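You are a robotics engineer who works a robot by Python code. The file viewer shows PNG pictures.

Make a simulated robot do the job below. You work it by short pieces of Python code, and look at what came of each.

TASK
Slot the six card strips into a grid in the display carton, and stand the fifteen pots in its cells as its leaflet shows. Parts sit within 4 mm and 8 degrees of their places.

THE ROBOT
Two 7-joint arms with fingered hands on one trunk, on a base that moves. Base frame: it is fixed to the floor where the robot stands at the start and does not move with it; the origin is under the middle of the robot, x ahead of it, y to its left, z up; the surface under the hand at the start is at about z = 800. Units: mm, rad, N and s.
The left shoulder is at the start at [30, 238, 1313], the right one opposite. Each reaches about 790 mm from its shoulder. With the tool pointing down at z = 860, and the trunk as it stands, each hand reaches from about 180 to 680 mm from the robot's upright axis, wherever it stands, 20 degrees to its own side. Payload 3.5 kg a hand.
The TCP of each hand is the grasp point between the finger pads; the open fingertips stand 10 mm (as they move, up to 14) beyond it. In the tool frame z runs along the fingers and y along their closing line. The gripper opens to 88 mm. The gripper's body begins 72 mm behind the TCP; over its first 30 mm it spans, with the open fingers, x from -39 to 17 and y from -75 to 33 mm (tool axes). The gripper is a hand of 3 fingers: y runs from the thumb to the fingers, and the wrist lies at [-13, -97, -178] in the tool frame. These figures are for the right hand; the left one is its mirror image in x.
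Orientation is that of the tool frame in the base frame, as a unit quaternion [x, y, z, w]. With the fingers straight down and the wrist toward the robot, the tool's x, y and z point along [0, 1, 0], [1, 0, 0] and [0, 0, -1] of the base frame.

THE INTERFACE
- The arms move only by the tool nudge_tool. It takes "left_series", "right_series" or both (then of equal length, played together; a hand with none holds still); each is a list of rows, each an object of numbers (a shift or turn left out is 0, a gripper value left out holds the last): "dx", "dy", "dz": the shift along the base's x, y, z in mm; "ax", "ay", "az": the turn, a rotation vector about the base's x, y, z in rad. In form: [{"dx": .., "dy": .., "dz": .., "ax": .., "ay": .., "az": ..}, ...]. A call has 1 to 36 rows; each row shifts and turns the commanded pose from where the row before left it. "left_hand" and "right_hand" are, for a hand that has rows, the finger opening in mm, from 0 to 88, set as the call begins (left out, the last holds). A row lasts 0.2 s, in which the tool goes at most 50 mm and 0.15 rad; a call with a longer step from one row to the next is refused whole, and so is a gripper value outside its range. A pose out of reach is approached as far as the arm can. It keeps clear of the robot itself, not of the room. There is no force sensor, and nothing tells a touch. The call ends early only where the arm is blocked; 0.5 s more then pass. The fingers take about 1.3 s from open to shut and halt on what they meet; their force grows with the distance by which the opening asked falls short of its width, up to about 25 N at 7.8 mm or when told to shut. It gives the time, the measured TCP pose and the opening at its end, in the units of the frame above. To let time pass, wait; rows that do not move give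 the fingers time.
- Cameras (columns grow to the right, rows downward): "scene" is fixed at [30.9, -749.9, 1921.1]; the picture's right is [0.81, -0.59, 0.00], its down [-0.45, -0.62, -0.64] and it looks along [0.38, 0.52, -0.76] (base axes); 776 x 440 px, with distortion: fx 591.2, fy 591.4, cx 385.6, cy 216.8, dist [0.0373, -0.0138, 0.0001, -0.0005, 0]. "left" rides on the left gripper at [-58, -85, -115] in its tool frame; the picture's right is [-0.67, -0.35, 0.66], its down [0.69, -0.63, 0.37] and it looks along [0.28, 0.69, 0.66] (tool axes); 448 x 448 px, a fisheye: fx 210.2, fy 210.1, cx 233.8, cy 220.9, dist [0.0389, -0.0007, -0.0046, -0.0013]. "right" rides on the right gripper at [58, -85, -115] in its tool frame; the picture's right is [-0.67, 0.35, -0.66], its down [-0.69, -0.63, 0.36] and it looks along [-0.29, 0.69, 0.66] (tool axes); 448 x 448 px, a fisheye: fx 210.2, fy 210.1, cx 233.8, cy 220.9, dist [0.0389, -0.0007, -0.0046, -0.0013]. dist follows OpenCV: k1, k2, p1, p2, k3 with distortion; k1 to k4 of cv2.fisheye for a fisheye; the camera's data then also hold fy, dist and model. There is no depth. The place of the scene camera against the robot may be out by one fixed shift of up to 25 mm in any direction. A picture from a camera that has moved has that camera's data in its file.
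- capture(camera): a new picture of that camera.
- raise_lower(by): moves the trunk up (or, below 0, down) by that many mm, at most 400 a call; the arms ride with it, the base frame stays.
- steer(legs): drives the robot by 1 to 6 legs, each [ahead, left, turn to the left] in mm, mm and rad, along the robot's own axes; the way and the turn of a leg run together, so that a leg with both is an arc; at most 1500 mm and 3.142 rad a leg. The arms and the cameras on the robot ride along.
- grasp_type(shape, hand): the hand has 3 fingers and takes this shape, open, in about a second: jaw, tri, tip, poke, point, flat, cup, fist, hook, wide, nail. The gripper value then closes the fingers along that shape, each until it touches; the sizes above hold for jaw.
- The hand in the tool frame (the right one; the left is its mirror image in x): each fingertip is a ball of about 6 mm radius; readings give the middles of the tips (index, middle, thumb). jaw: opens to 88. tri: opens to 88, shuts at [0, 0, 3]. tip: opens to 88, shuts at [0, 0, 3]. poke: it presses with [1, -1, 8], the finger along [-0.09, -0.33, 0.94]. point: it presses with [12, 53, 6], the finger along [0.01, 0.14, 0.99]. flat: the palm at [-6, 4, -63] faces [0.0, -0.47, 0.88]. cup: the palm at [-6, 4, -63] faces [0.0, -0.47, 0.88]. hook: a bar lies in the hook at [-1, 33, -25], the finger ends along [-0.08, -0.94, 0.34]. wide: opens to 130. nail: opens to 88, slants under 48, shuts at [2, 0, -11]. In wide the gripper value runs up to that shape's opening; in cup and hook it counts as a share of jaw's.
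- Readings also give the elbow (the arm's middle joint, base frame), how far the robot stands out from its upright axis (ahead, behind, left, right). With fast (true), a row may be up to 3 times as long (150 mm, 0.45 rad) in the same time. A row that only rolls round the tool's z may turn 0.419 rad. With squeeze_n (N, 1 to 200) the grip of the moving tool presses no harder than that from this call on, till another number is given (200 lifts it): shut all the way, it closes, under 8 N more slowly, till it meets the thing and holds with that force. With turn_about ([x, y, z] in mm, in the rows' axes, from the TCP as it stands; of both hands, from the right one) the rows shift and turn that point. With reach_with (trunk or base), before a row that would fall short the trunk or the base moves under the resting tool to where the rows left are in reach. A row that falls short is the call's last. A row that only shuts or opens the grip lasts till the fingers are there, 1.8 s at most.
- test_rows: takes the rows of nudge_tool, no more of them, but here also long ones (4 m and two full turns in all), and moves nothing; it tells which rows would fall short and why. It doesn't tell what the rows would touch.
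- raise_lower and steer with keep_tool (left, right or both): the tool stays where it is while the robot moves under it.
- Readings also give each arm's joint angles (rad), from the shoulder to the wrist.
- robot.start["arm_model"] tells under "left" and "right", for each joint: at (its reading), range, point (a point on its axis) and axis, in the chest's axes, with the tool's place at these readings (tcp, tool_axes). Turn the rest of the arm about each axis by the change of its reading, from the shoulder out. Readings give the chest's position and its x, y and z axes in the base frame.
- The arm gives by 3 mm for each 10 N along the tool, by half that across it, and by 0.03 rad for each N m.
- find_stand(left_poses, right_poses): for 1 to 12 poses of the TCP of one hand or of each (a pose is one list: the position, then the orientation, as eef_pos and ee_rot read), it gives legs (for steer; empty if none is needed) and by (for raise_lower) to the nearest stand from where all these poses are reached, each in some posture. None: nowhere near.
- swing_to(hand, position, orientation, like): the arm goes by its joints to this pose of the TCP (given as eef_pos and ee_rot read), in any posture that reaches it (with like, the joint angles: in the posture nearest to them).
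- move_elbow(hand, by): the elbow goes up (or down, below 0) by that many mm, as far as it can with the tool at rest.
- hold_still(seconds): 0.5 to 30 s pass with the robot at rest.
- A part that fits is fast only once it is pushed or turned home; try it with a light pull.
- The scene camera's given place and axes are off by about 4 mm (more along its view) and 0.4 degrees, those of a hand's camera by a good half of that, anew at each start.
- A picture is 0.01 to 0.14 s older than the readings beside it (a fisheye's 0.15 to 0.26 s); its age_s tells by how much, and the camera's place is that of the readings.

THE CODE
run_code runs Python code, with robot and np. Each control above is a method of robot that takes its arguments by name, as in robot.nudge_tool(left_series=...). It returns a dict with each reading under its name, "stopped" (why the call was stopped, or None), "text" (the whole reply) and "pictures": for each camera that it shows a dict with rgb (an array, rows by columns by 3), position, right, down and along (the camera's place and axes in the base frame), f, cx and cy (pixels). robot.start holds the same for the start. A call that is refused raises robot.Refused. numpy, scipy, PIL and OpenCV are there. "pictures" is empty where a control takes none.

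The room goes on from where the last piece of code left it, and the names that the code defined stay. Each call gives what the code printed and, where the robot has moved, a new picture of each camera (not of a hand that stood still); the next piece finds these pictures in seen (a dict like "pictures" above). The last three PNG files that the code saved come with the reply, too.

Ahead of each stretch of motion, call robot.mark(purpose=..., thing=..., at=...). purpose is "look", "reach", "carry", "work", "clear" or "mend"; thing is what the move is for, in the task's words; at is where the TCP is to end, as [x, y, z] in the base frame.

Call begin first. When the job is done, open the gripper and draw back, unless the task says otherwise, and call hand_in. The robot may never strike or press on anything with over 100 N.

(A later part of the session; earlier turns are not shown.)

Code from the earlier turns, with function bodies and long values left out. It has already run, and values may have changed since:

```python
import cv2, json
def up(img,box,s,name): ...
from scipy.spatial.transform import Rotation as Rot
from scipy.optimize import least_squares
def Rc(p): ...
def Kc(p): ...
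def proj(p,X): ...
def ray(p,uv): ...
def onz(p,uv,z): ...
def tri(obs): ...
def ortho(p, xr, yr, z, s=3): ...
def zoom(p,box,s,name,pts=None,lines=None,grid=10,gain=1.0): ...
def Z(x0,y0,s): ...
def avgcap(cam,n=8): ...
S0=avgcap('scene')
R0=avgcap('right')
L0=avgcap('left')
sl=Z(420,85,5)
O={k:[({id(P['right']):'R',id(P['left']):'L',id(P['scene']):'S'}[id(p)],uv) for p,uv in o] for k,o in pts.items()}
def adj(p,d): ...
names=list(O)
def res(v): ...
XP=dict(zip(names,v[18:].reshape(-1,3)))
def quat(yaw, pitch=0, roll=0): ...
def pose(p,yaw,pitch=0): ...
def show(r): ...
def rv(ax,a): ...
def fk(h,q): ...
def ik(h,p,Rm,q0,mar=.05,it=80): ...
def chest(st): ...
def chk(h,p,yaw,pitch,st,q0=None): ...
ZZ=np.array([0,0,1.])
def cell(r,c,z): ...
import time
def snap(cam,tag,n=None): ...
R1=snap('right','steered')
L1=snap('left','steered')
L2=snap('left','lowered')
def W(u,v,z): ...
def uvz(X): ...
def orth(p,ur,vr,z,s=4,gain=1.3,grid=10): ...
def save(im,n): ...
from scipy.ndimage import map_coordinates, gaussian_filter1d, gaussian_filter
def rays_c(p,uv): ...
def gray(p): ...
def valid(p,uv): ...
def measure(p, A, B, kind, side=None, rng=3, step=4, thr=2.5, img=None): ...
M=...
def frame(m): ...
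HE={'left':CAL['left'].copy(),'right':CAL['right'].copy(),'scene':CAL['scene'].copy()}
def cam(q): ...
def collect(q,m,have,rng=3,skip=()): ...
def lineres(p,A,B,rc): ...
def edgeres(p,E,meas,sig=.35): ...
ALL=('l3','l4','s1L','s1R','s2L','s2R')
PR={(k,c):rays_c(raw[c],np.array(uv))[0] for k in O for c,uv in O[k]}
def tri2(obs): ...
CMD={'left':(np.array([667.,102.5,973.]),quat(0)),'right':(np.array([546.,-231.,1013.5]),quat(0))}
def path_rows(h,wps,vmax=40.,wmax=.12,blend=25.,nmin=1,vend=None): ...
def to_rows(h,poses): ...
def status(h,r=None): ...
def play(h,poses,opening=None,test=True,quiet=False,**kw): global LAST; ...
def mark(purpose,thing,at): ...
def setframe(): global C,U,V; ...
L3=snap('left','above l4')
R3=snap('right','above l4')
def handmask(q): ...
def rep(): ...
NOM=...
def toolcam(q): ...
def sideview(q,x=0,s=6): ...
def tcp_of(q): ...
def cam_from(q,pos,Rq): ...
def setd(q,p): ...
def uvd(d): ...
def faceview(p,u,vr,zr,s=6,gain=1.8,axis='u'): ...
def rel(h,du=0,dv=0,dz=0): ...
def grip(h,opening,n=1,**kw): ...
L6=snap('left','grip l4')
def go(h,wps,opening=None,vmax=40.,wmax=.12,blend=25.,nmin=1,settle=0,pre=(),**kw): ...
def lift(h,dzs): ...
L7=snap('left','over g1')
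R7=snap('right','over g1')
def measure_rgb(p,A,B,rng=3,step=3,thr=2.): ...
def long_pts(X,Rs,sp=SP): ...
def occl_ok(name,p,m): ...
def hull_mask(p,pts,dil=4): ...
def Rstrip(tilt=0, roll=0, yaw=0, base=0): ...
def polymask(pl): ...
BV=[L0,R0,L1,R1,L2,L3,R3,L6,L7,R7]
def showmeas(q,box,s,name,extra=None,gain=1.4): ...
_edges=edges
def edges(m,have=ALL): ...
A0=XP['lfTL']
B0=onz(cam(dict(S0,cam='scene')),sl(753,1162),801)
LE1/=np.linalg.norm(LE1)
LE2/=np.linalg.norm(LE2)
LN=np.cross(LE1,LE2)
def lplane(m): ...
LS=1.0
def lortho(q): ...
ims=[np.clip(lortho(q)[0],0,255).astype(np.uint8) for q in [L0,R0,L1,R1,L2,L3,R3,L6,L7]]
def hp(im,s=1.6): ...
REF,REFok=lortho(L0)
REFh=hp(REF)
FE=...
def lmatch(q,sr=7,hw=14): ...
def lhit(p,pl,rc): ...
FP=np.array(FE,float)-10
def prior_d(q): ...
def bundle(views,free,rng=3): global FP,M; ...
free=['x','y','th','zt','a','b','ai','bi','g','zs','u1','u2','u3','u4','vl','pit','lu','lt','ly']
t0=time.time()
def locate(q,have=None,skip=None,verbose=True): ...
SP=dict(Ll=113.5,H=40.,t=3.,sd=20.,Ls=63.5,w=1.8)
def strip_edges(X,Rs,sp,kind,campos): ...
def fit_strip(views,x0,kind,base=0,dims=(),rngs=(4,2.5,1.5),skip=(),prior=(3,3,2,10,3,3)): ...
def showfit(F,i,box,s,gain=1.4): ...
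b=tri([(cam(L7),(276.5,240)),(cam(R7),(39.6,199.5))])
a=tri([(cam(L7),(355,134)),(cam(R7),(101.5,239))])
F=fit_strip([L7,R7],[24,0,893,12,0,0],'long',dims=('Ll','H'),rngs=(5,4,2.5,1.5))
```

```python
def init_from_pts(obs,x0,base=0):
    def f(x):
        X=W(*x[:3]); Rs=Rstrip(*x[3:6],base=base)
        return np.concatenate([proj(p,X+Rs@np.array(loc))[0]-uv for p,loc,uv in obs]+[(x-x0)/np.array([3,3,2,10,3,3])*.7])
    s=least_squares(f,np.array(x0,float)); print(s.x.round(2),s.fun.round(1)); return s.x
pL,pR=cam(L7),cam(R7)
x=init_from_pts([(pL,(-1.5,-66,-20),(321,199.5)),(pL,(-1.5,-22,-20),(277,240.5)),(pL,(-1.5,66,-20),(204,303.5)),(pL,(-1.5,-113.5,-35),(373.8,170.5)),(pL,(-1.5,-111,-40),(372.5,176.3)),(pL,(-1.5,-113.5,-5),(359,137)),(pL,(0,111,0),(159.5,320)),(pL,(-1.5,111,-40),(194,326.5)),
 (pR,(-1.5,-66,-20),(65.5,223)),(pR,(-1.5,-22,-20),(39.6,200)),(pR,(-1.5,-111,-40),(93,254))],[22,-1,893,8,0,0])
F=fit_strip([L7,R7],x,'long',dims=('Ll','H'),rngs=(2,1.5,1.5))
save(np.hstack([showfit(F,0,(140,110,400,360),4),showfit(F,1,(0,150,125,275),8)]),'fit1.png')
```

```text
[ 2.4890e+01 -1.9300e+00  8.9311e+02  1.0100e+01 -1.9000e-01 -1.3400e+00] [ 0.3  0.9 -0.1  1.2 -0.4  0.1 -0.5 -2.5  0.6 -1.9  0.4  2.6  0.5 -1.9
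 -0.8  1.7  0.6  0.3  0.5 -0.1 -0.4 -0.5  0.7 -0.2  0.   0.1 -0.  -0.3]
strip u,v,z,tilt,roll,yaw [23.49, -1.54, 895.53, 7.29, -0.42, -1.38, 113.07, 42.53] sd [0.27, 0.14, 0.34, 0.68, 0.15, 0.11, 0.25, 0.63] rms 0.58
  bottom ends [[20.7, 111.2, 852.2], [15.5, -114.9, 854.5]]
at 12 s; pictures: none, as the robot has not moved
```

View /workdir/runs/start0/fit1.png

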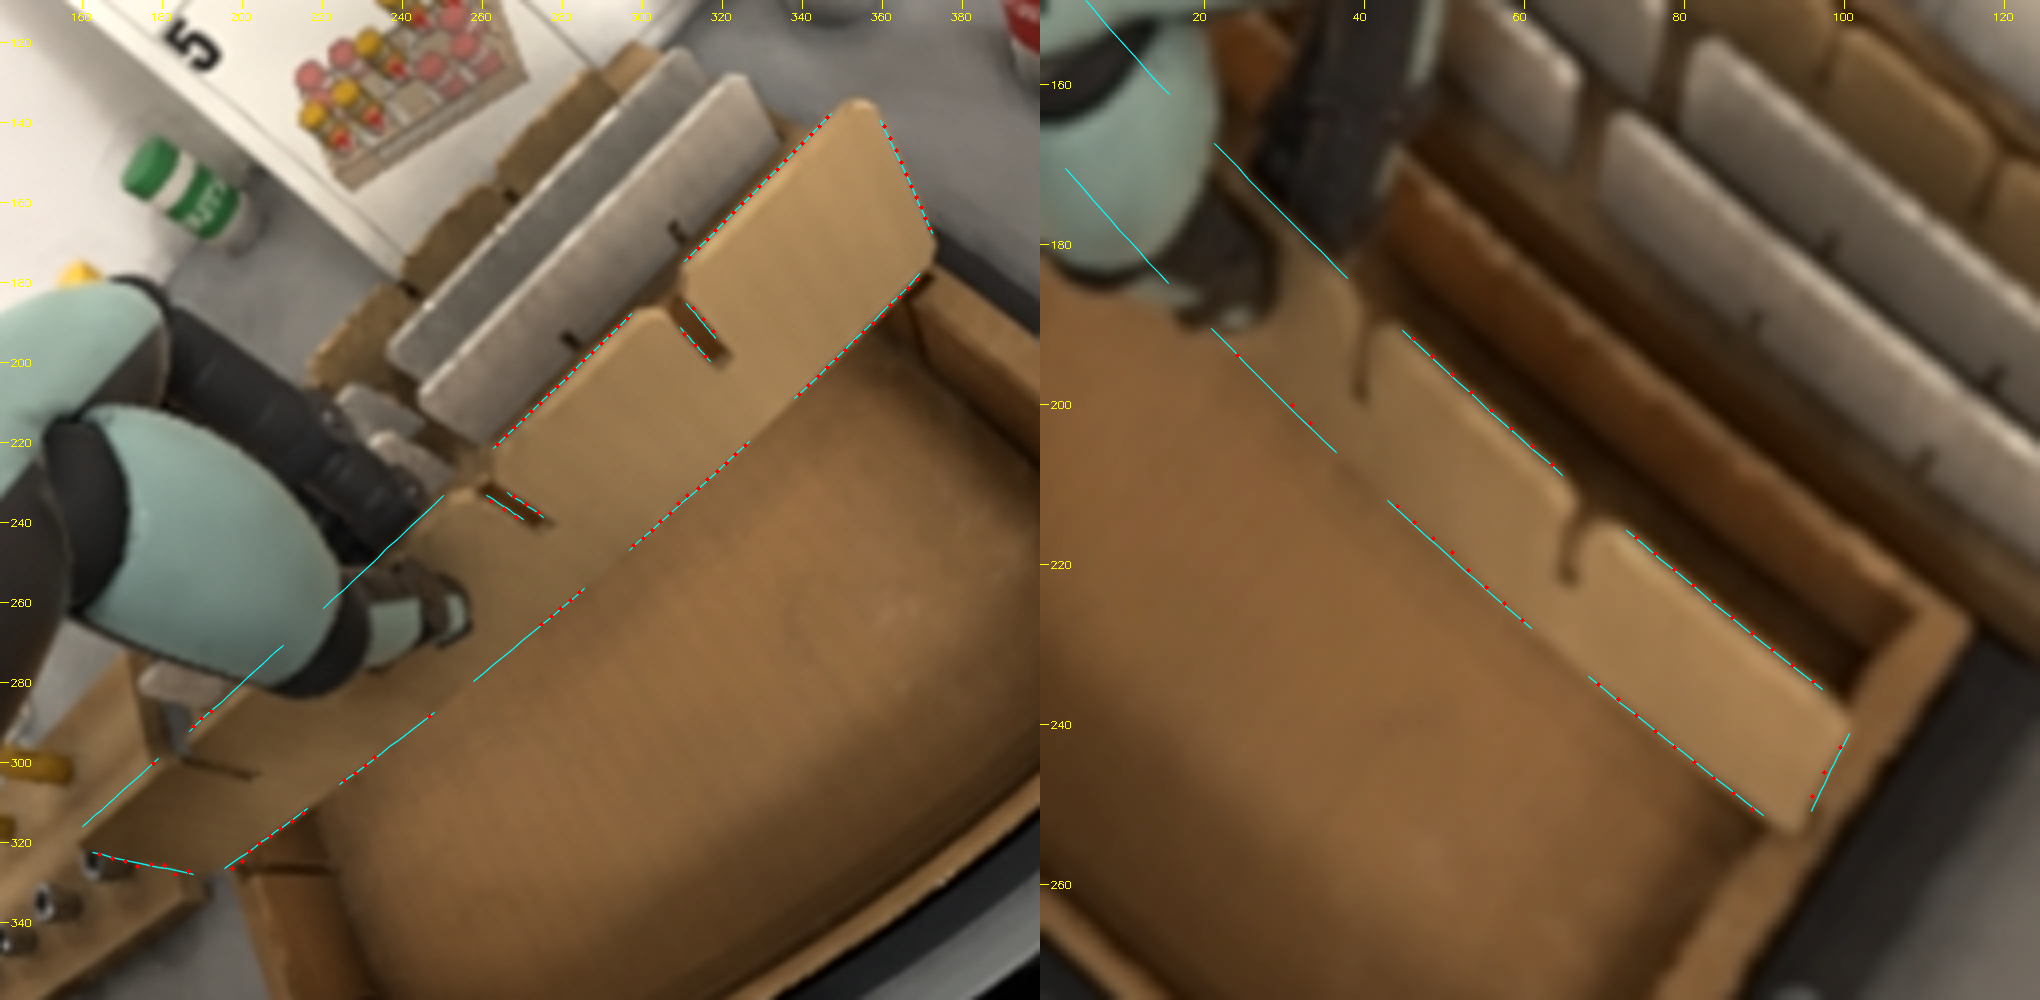

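```python
SP.update(Ll=113.1,H=42.3,sd=21.)
def aim(h,F,q,tgt_uvz,base=0,tilt=0):
    # commanded pose that takes the fitted strip to the target
    pos,Rq=q['vis']; dR=Rot.from_matrix(Rstrip(tilt,0,0,base)@F['Rs'].T)
    newpos=W(*tgt_uvz)+dR.apply(pos-F['X'])
    return q['cmd'][0]+(newpos-pos),dR*q['cmd'][1]
def stripmask(q,x,kind,base=0,dil=4):
    X=W(*x[:3]); Rs=Rstrip(*x[3:6],base=base); L=SP['Ll'] if kind=='long' else SP['Ls']
    return hull_mask(cam(q) if 'd' in q else adj(q,HE[q['cam']]+prior_d(q)),[X+Rs@np.array([0,a*L,b]) for a,b in((1,0),(-1,0),(-1,-SP['H']),(1,-SP['H']))],dil)
zt=M['zt']
p,Rq=aim('left',F,L7,(22,0,zt+SP['H']+3)); mark('carry','long card strip',p)
go('left',[(p,Rq)],vmax=8,wmax=.07,settle=2)
L8=snap('left','at g1'); R8=snap('right','at g1')
xs=[22,0,zt+SP['H']+3,0,0,0]
L8['cmd']=CMD['left']; L8['mask']=handmask(L8)|stripmask(L8,xs,'long'); R8['cmd']=CMD['right']
R8['smask']=polymask([(0,100),(58,108),(58,160),(44,186),(30,196),(0,196)]); R8['mask']=R8['smask']|stripmask(R8,xs,'long')
locate(L8,have=('s1R','s2R'),skip=('ol1','il1','oe1_2','ie1_2','oe-1_2','ie-1_2')); locate(R8,have=('l3','s1R','s2R'))
F=fit_strip([L8,R8],xs,'long',rngs=(3,2,1.5))
save(showfit(F,0,(140,110,448,410),4),'a.png'); save(showfit(F,1,(0,160,135,310),8),'b.png')
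```

```text
left cmd [520.5 -35.7 872.2] read-cmd [-0.8  0.3  1. ] rot [-0.13  0.33 -0.04] gap 0.1 tips [[-5.2, 3.5, 4.1], [9.6, 5.8, 2.5], [-0.8, -5.1, 1.9]] q [0.552, 0.093, -1.089, 1.885, 0.557, -2.339, 2.157] elbow [340.3, 224.3, 956.0] chest [146.7, -1.6, 1220.6] t 12.9  
left at g1 uvz [20.73, 1.55, 872.72] vis-cmd [-2.16  0.75  0.52] read-cmd [-0.7   0.41  0.99] rot vis-cmd [ 0.1   0.23 -0.08] rms 0.55 n 229 lf 23
right at g1 uvz [20.66, -196.49, 1012.45] vis-cmd [-0.65 -0.34 -1.05] read-cmd [-1.23 -0.13 -1.1 ] rot vis-cmd [-0.06  0.09  0.03] rms 0.46 n 201 lf 28
strip u,v,z,tilt,roll,yaw [22.09, 0.64, 881.46, 0.89, -0.08, 0.11] sd [0.18, 0.12, 0.2, 0.22, 0.14, 0.1] rms 0.67
  bottom ends [[21.2, 113.7, 839.0], [21.6, -112.5, 839.3]]
at 13 s; pictures: scene, left, a.png, b.png
```

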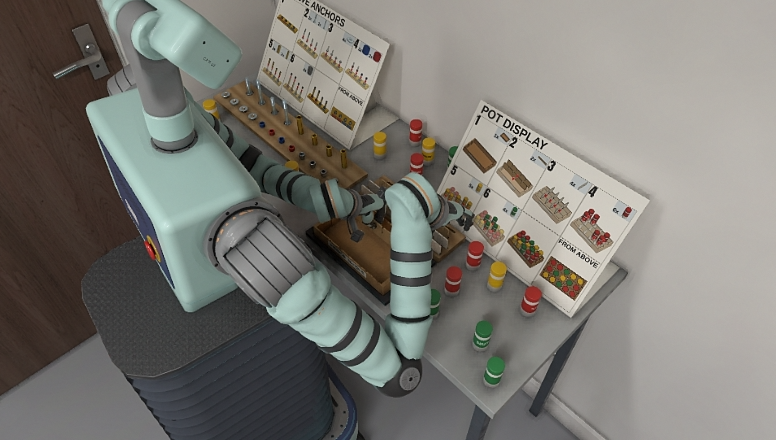

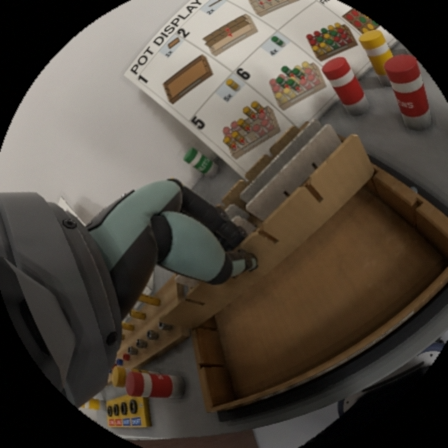

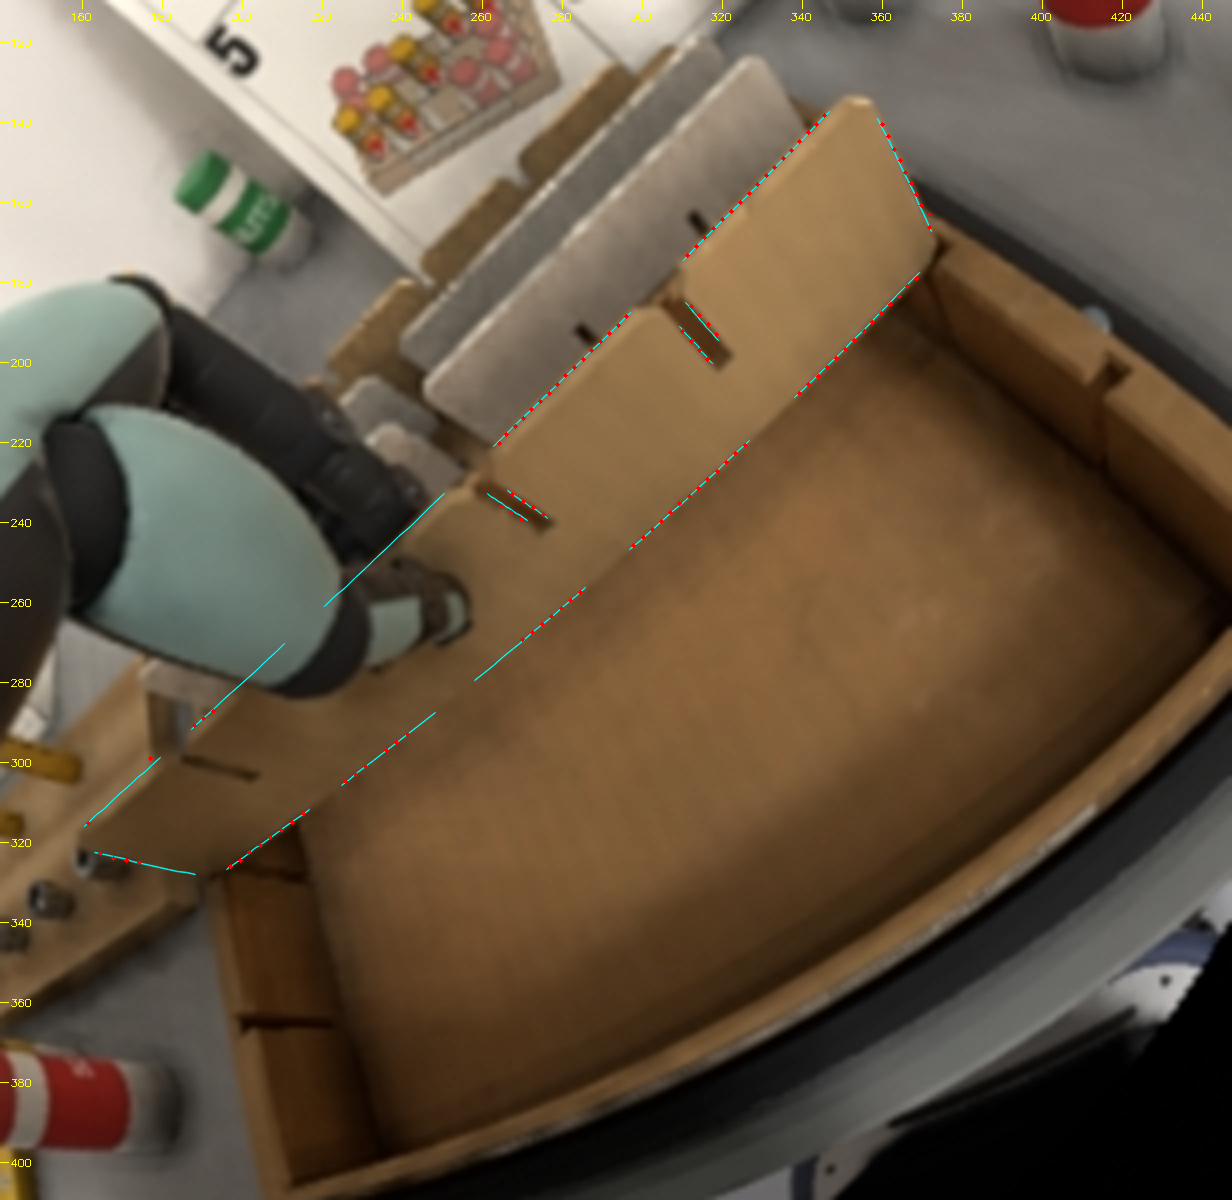

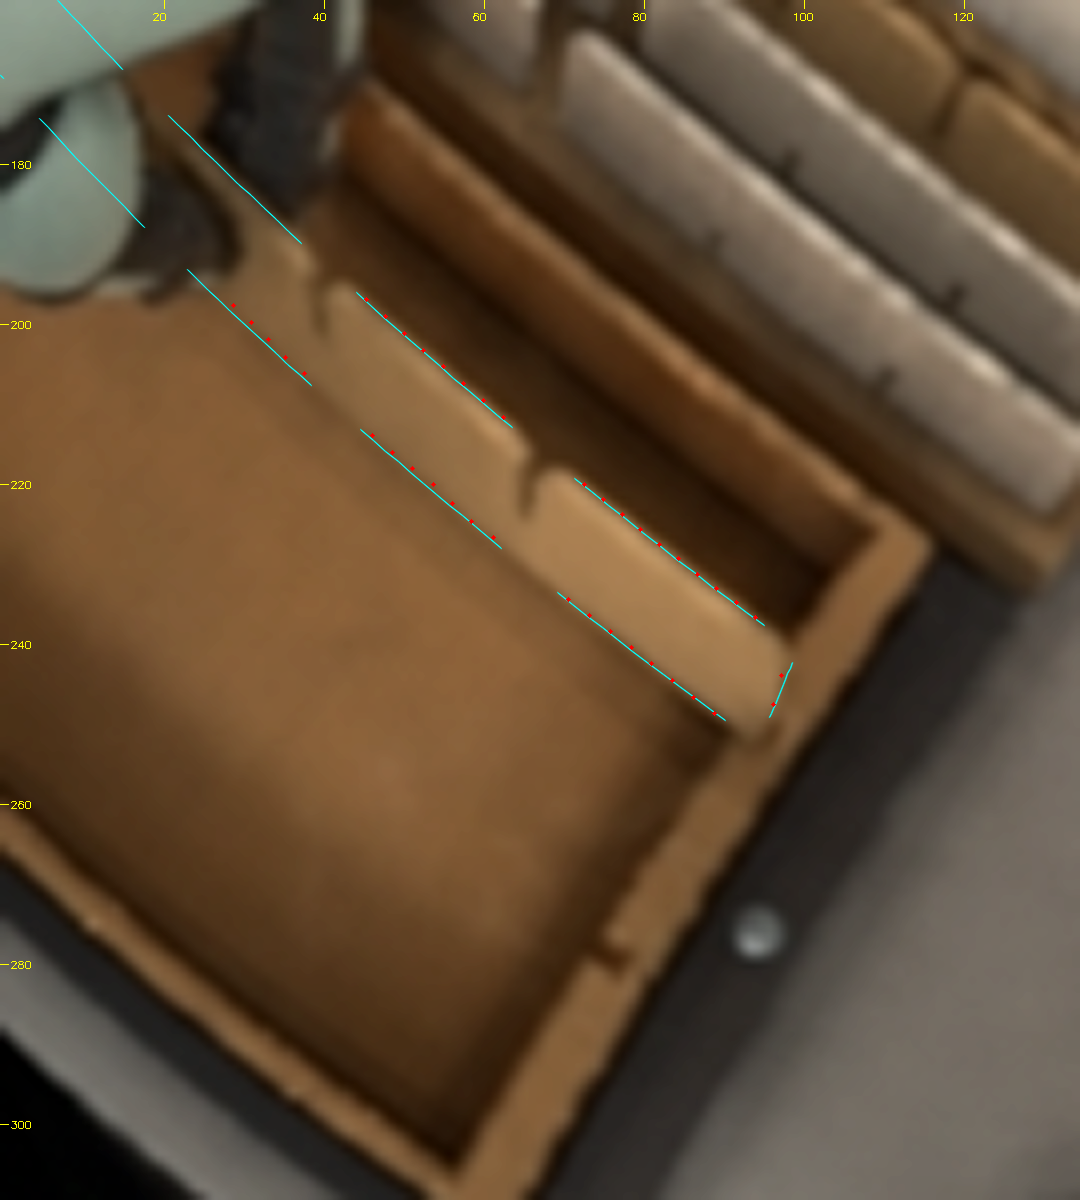

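```python
save(np.vstack([faceview(cam(L8),-M['ai'],(-70,70),(795,850),s=7,axis='v'),faceview(cam(L8),M['ai'],(-70,70),(795,850),s=7,axis='v'),faceview(cam(R3),M['bi'],(-120,20),(795,850),s=7,gain=1.3)]),'a.png')
p,Rq=aim('left',F,L8,(22,0,F['x'][2]-3)); mark('work','long card strip',p-ZZ*26)
go('left',[(p-ZZ*13,Rq)],pre=[(p,Rq)],vmax=5,settle=2)
L9=snap('left','in g1'); R9=snap('right','in g1')
def both(Lq,Rq_,xs,kind='long',base=0,haveL=('s1R','s2R'),haveR=('l3','s1R','s2R'),skipL=('ol1','il1','oe1_2','ie1_2','oe-1_2','ie-1_2'),**kw):
    Lq['cmd']=CMD['left']; Lq['mask']=handmask(Lq)|stripmask(Lq,xs,kind,base); locate(Lq,have=haveL,skip=skipL); vs=[Lq]
    if Rq_ is not None:
        Rq_['d']=R8['d']+np.r_[Rc(Rq_)@(R8['position']-Rq_['position']),Rot.from_matrix(Rc(Rq_)@Rc(R8).T).as_rotvec()]; Rq_['smask']=R8['smask']; vs.append(Rq_)
    return fit_strip(vs,xs,kind,base,**kw)
F=both(L9,R9,[22,0,F['x'][2]-16,0,0,0],rngs=(3,2,1.5),skip=[('left','end1'),('right','end-1')])
save(showfit(F,0,(140,110,448,410),4),'b.png')
```

```text
left cmd [520.6 -36.3 856.2] read-cmd [-1.1  1.9  0.9] rot [0.18 0.03 0.01] gap 0.1 tips [[-5.2, 3.5, 4.1], [9.6, 5.8, 2.5], [-0.8, -5.1, 1.9]] q [0.559, 0.115, -1.134, 1.85, 0.513, -2.272, 2.173] elbow [343.8, 232.3, 952.5] chest [146.6, -1.6, 1220.6] t 14.5  
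left in g1 uvz [20.81, 1.51, 856.54] vis-cmd [-2.12  1.33  0.35] read-cmd [-0.81  2.05  0.91] rot vis-cmd [0.05 0.19 0.09] rms 0.70 n 244 lf 23
strip u,v,z,tilt,roll,yaw [24.15, 0.56, 863.66, 1.68, -0.71, -0.3] sd [0.34, 0.16, 0.35, 0.23, 0.24, 0.23] rms 0.85
  bottom ends [[23.5, 113.1, 820.0], [22.4, -113.1, 822.8]]
at 15 s; pictures: scene, left, a.png, b.png
```

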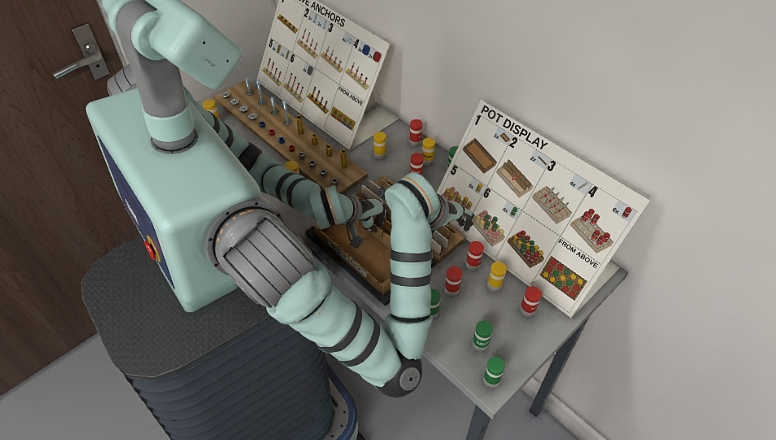

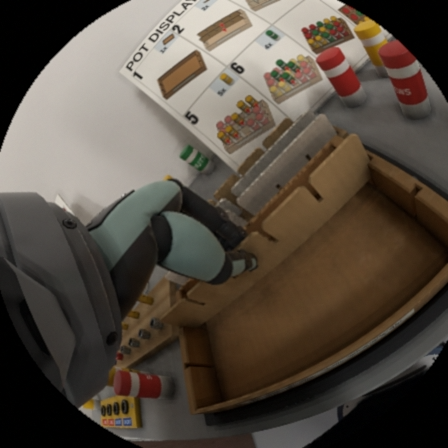

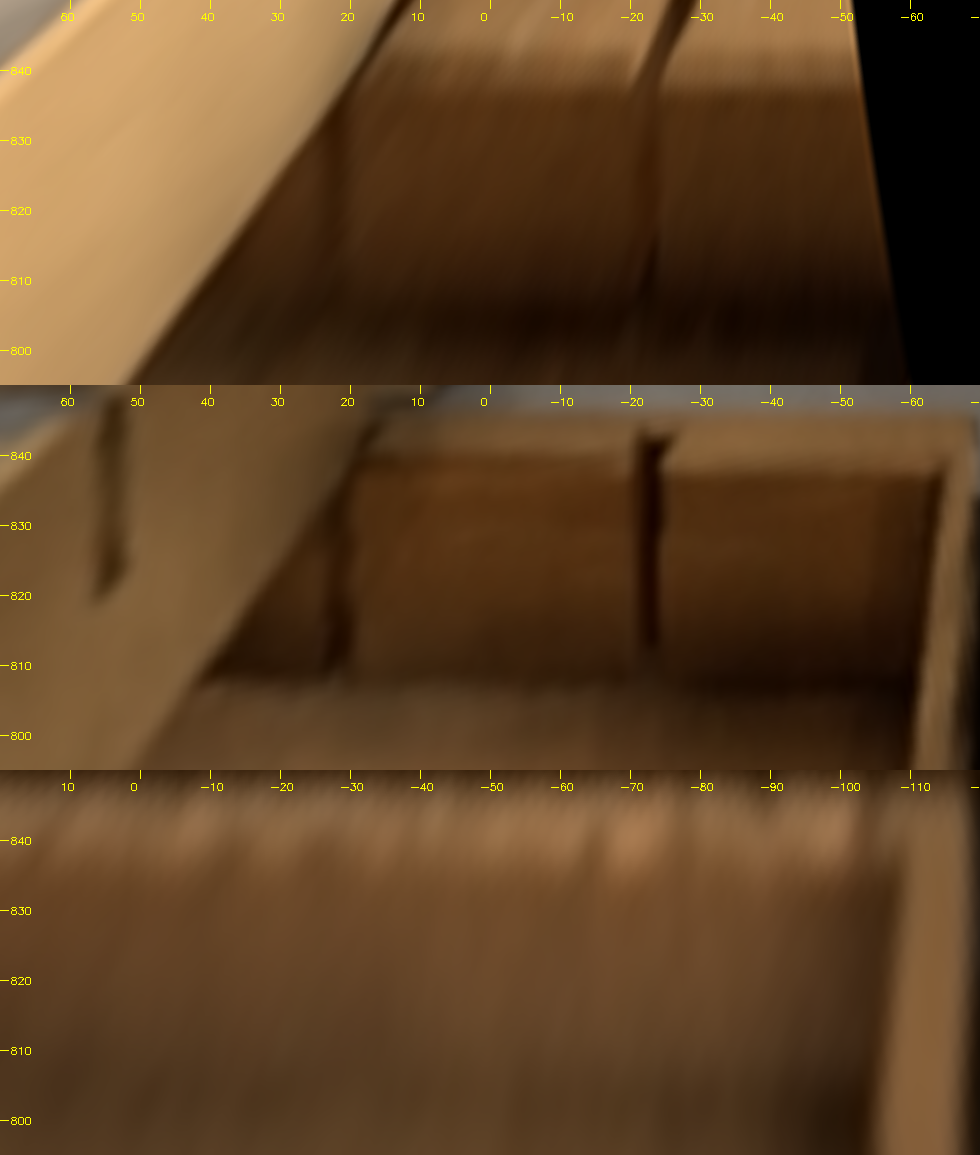

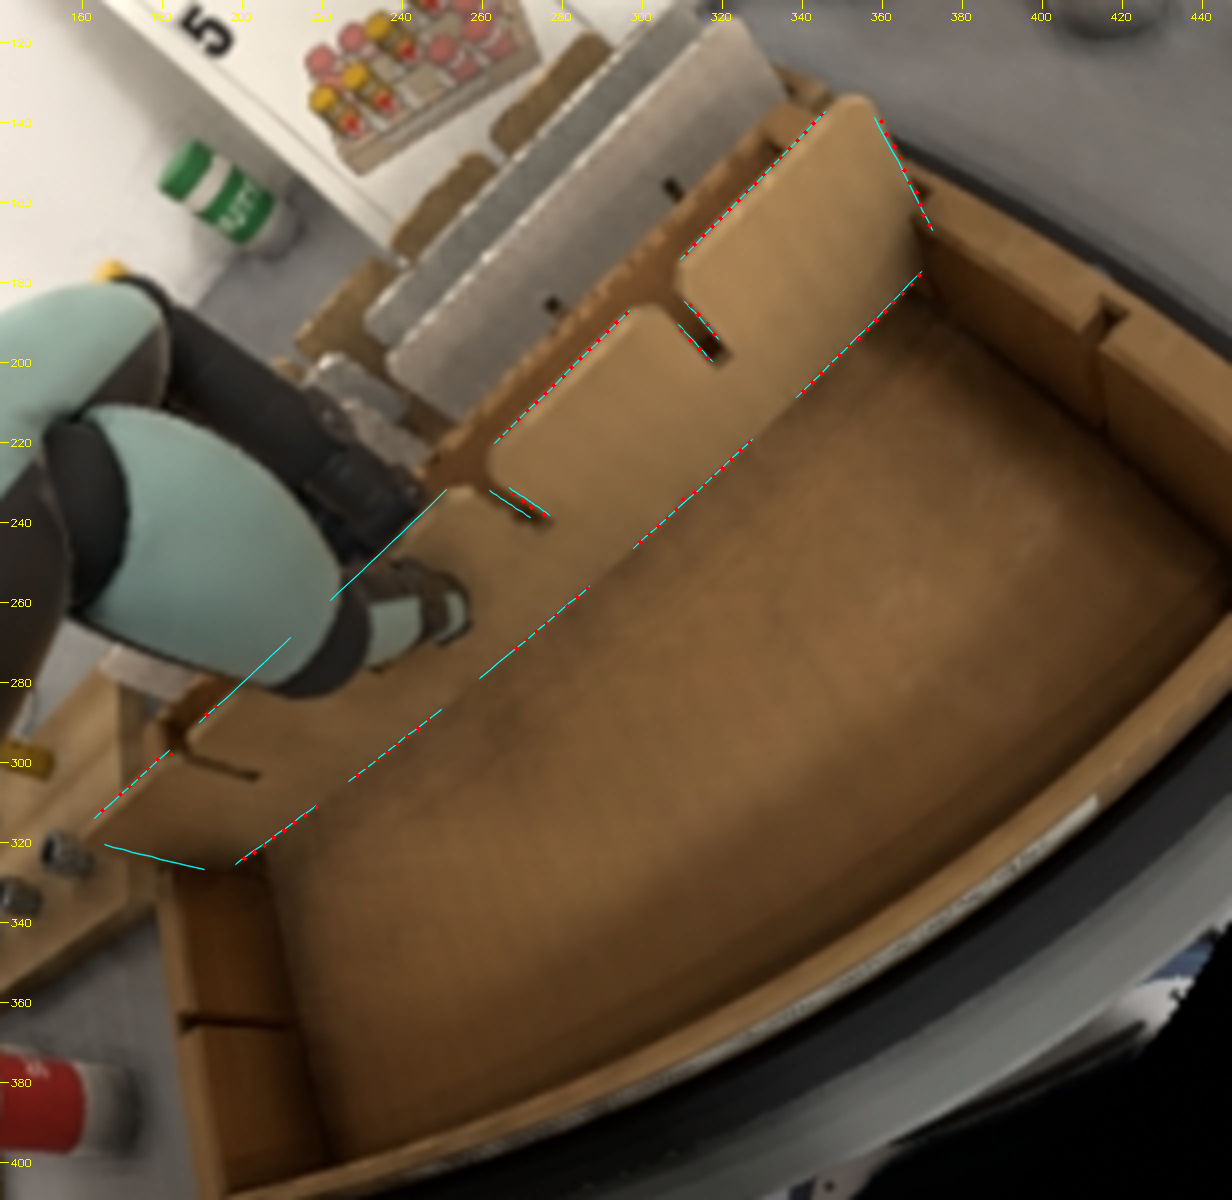

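```python
ZF=807.5
z0=CMD['left'][0][2]
play('left',lift('left',[-5,-10,-14,-16.5,-18.5,-18.5,-18.5]))
L10=snap('left','home g1'); R10=snap('right','home g1')
F=both(L10,R10,[22,0,ZF+42.3,0,0,0],rngs=(2.5,2,1.5),skip=[('left','end1'),('right','end-1'),('left','end-1'),('left','top4')])
save(showfit(F,0,(140,110,448,410),4),'a.png')
save(np.vstack([np.hstack([zoom(q,(160,120,400,340),3,None,gain=1.5,grid=20) for q in (L9,L10)])]),'b.png')
```

```text
left cmd [520.6 -36.3 837.7] read-cmd [-0.1  1.8  4.8] rot [ 0.1  -0.06  0.  ] gap 0.1 tips [[-5.2, 3.5, 4.1], [10.3, 5.2, 3.4], [-0.8, -5.1, 1.9]] q [0.578, 0.133, -1.175, 1.813, 0.504, -2.224, 2.203] elbow [349.0, 239.4, 957.8] chest [146.4, -1.0, 1219.0] t 16.0  
left home g1 uvz [22.47, 1.18, 841.33] vis-cmd [-0.47  1.01  3.64] read-cmd [0.17 1.81 4.81] rot vis-cmd [ 0.03  0.04 -0.07] rms 0.99 n 208 lf 21
strip u,v,z,tilt,roll,yaw [22.55, -0.02, 850.17, -1.37, 1.87, 1.29] sd [0.4, 0.18, 0.47, 0.28, 0.43, 0.33] rms 0.85
  bottom ends [[20.9, 114.4, 811.5], [26.2, -111.7, 804.3]]
at 16 s; pictures: scene, left, a.png, b.png
```

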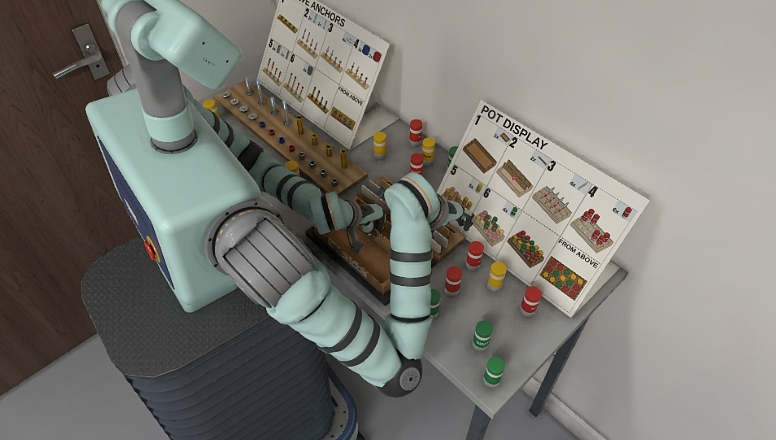

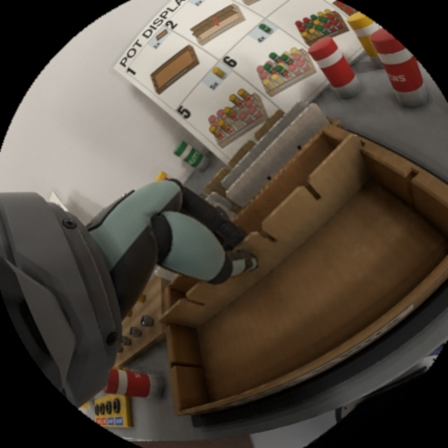

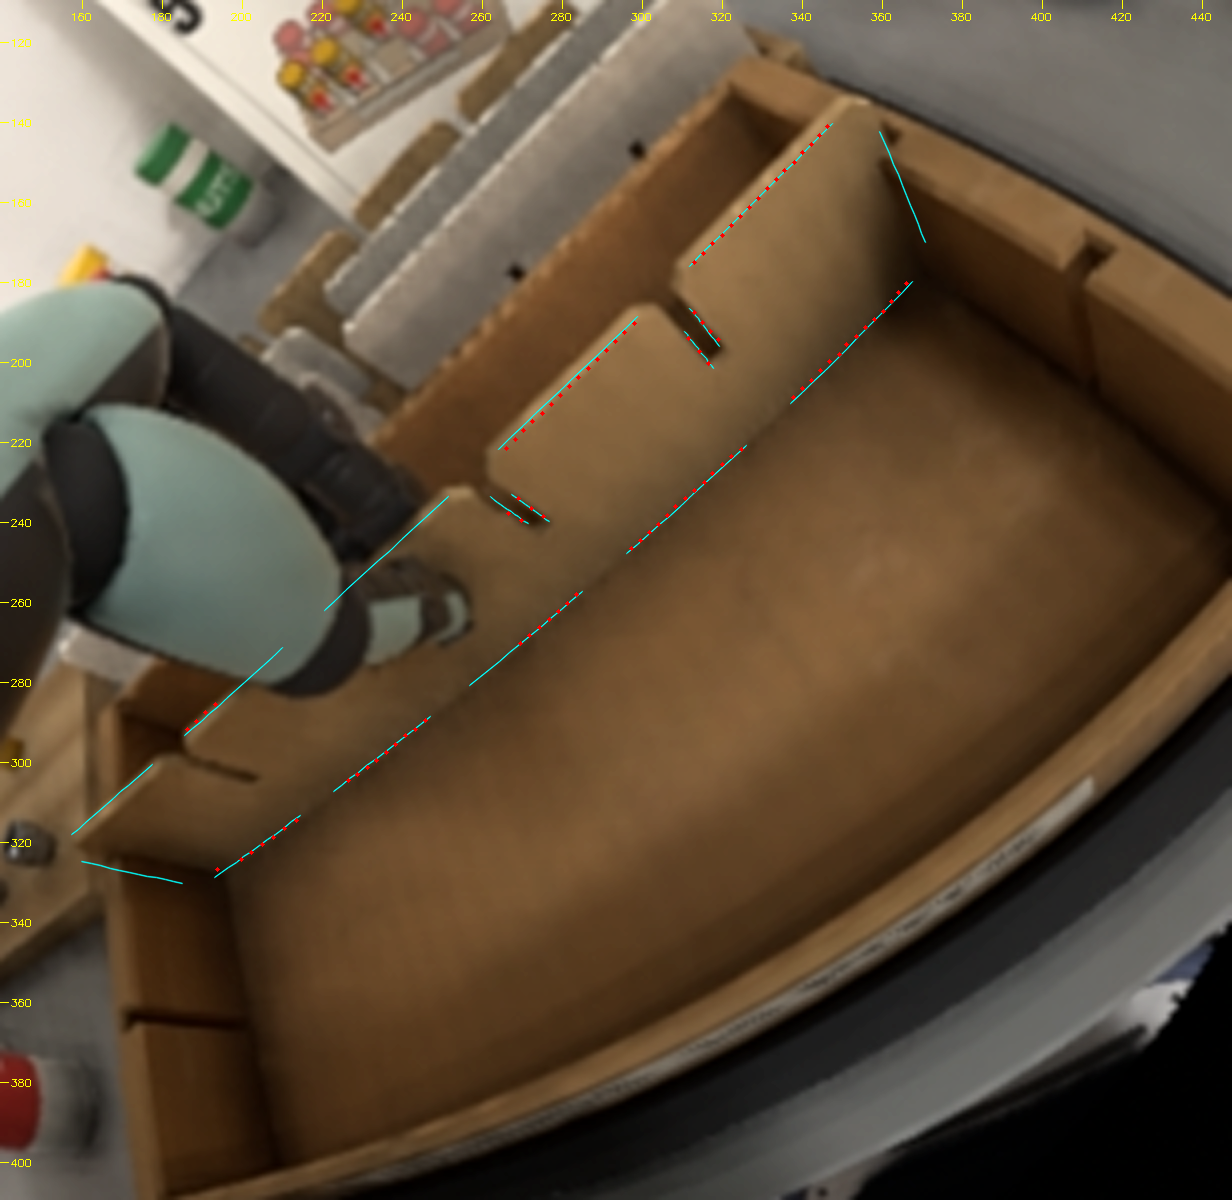

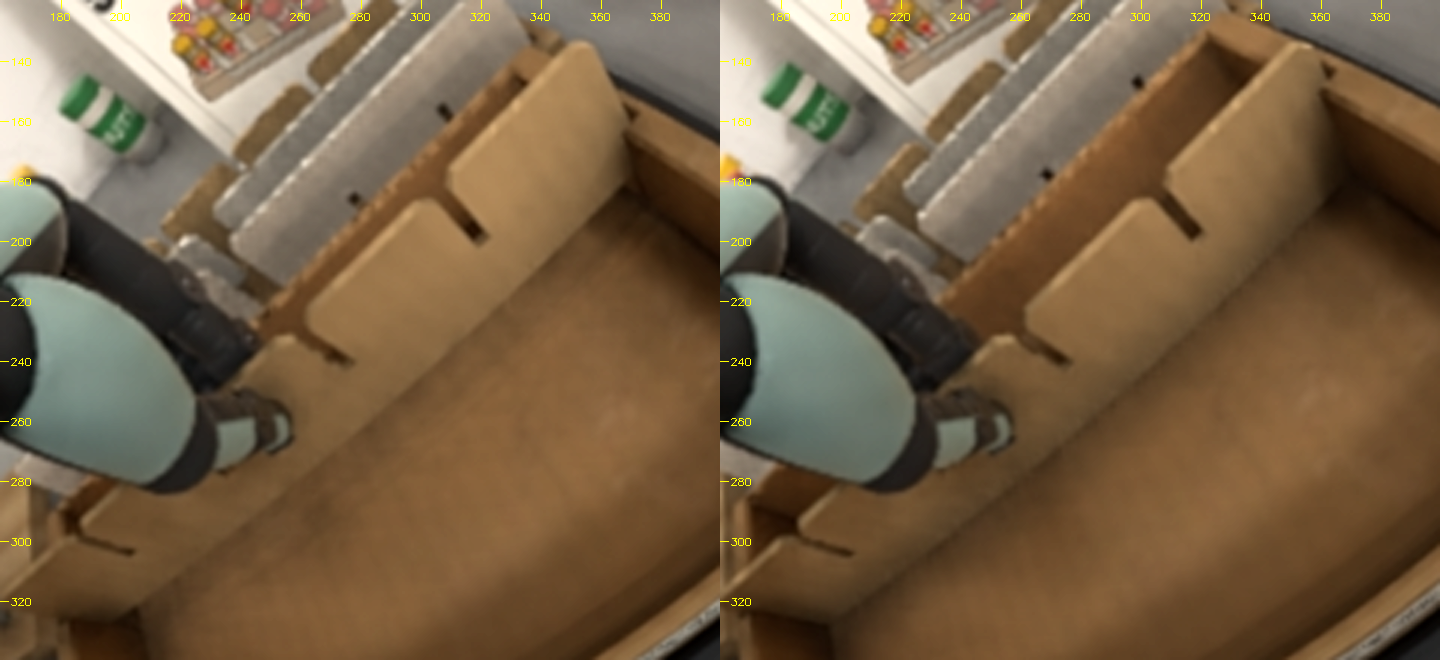

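```python
mark('work','long card strip',rel('left',dz=5.5))
play('left',lift('left',[3,5.5,5.5,5.5]))
L11=snap('left','pull g1'); R11=snap('right','pull g1')
L11['cmd']=CMD['left']; xs=[22,0,ZF+42.3,0,0,0]; L11['mask']=handmask(L11)|stripmask(L11,xs,'long')
locate(L11,have=('s1R','s2R'),skip=('ol1','il1','oe1_2','ie1_2','oe-1_2','ie-1_2','ol-1'))
locate(L10,skip=('ol1','il1','oe1_2','ie1_2','oe-1_2','ie-1_2','ol-1'))
save(np.hstack([zoom(q,(290,110,410,230),7,None,gain=1.5,grid=20) for q in (L10,L11)]),'a.png')
showmeas(L11,(140,90,448,448),3,'b.png');
```

```text
left cmd [520.6 -36.3 843.2] read-cmd [-2.1  1.8  1.1] rot [0.18 0.03 0.01] gap 0.1 tips [[-5.2, 3.5, 4.1], [10.3, 5.2, 3.4], [-0.8, -5.1, 1.9]] q [0.572, 0.131, -1.169, 1.822, 0.506, -2.234, 2.197] elbow [347.6, 236.1, 954.5] chest [147.9, -1.6, 1220.1] t 17.1  
left pull g1 uvz [20.53, 1.83, 843.6] vis-cmd [-2.41  1.65  0.41] read-cmd [-1.81  2.09  1.11] rot vis-cmd [ 0.06  0.24 -0.08] rms 0.72 n 206 lf 22
left home g1 uvz [21.99, 1.09, 841.38] vis-cmd [-0.94  0.92  3.69] read-cmd [0.17 1.81 4.81] rot vis-cmd [0.12 0.   0.04] rms 0.94 n 198 lf 22
at 17 s; pictures: scene, a.png, b.png
```

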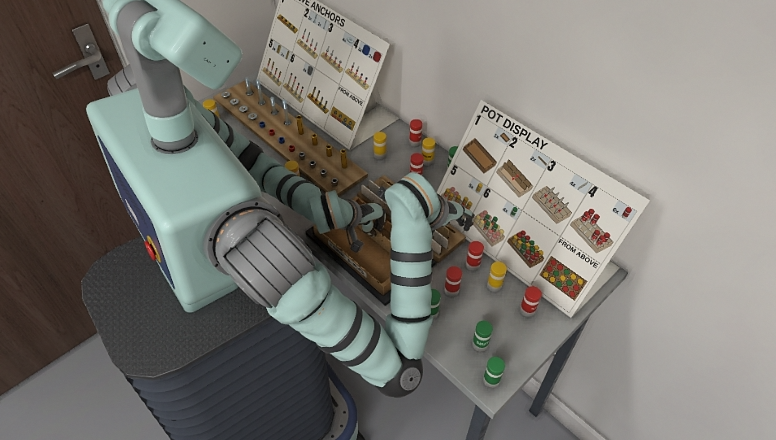

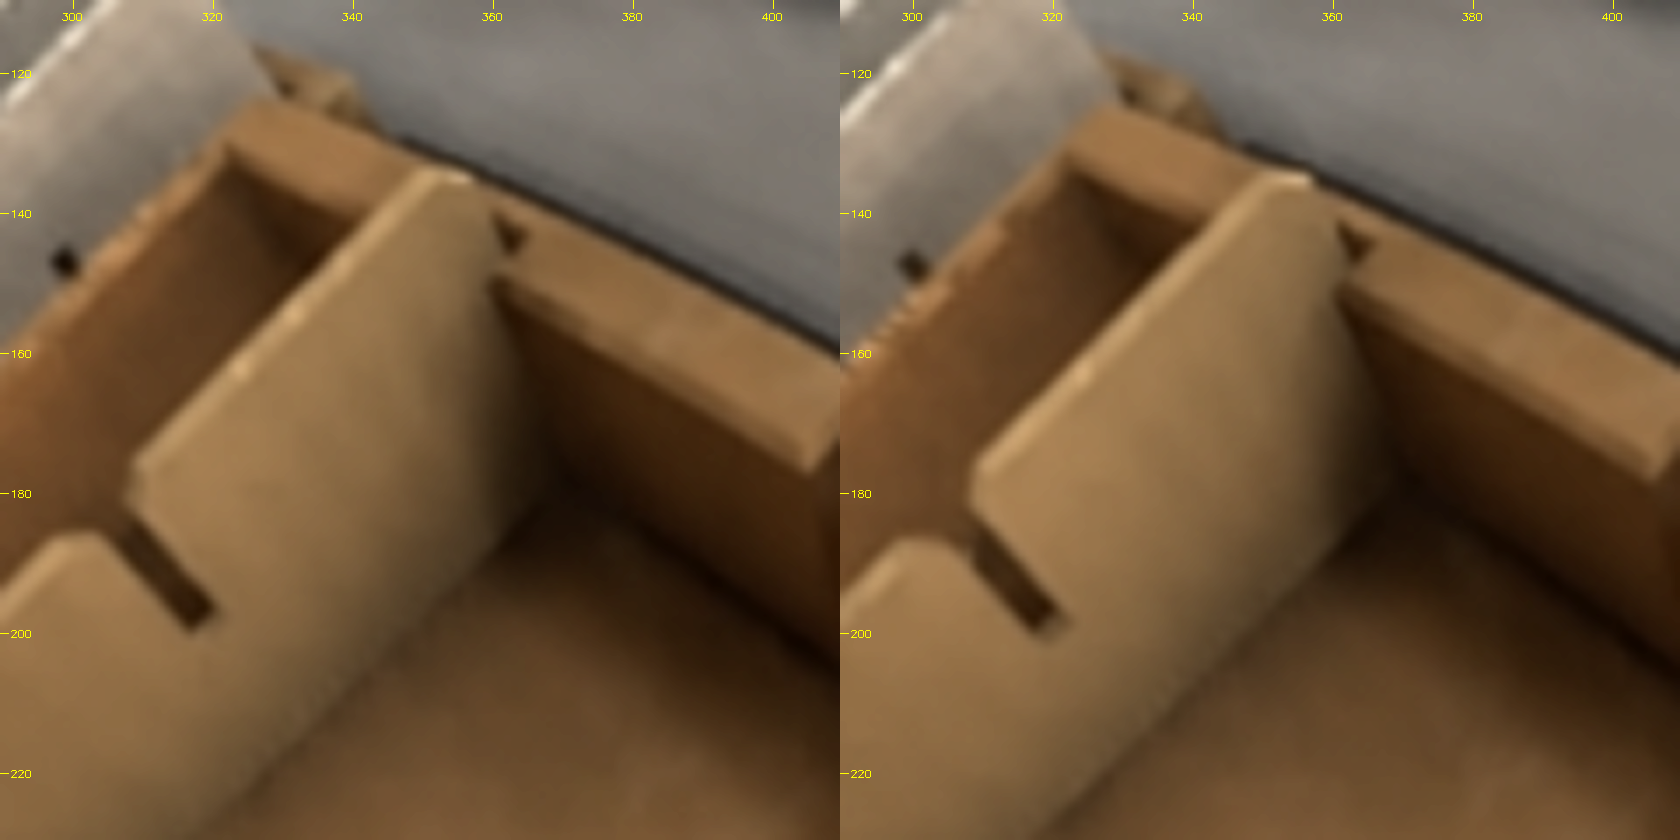

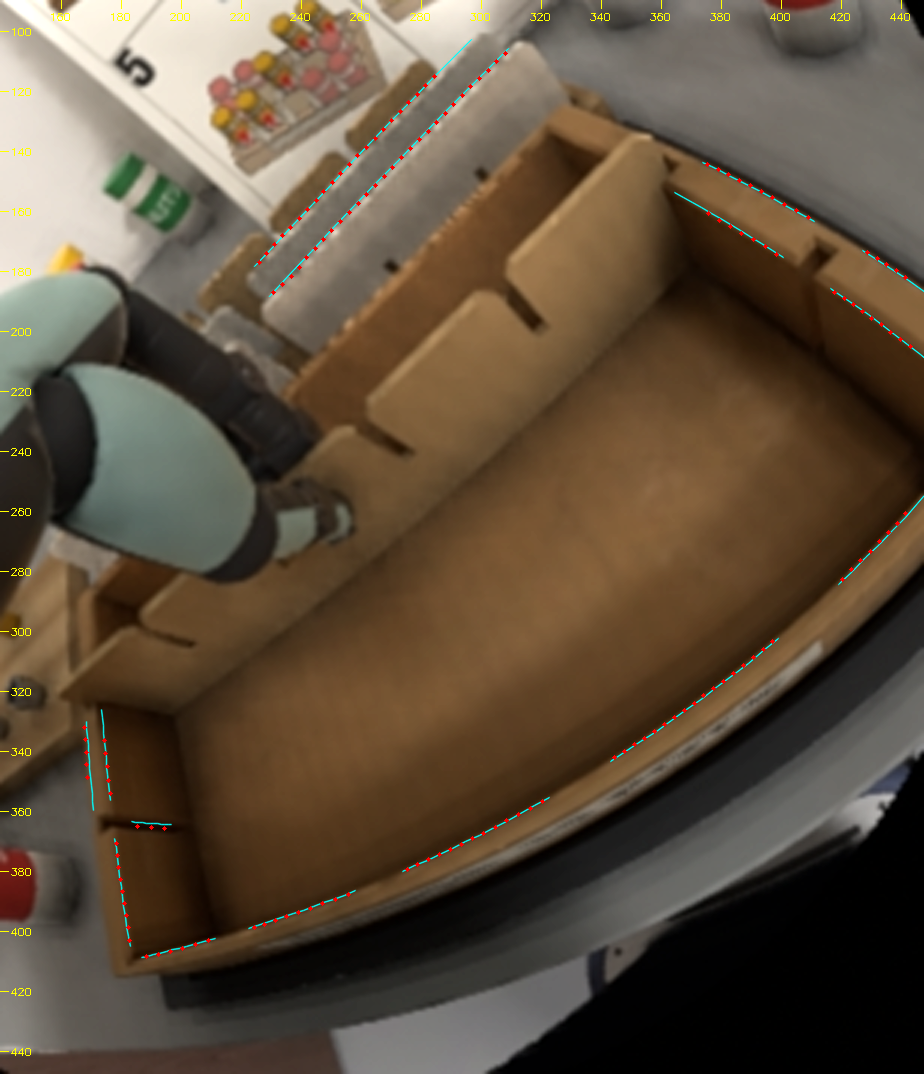

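```python
mark('work','long card strip',rel('left',dz=-9))
play('left',lift('left',[-3,-6,-9,-9,-9]))
L12=snap('left','press g1'); R12=snap('right','press g1')
L12['cmd']=CMD['left']; L12['mask']=handmask(L12)|stripmask(L12,xs,'long')
locate(L12,have=('s1R','s2R'),skip=('ol1','il1','oe1_2','ie1_2','oe-1_2','ie-1_2','ol-1'))
save(np.vstack([faceview(cam(q),20.5,(-125,125),(795,860),s=5,gain=1.7) for q in (L10,L11,L12)]),'a.png')
save(np.hstack([zoom(q,(55,205,125,290),8,None,gain=1.5,grid=20) for q in (R10,R11,R12)]),'b.png')
```

```text
left cmd [520.6 -36.3 834.2] read-cmd [-2.3  2.   6.1] rot [-0.12 -0.16 -0.18] gap 0.1 tips [[-5.2, 3.5, 4.1], [10.3, 5.2, 3.4], [0.5, -4.0, 2.0]] q [0.576, 0.133, -1.176, 1.81, 0.496, -2.215, 2.197] elbow [347.6, 237.1, 958.4] chest [144.3, -0.1, 1220.4] t 18.2  
left press g1 uvz [20.63, 1.65, 840.9] vis-cmd [-2.3   1.47  6.71] read-cmd [-1.98  2.31  6.11] rot vis-cmd [-0.12  0.02 -0.12] rms 0.62 n 203 lf 22
at 18 s; pictures: scene, a.png, b.png
```

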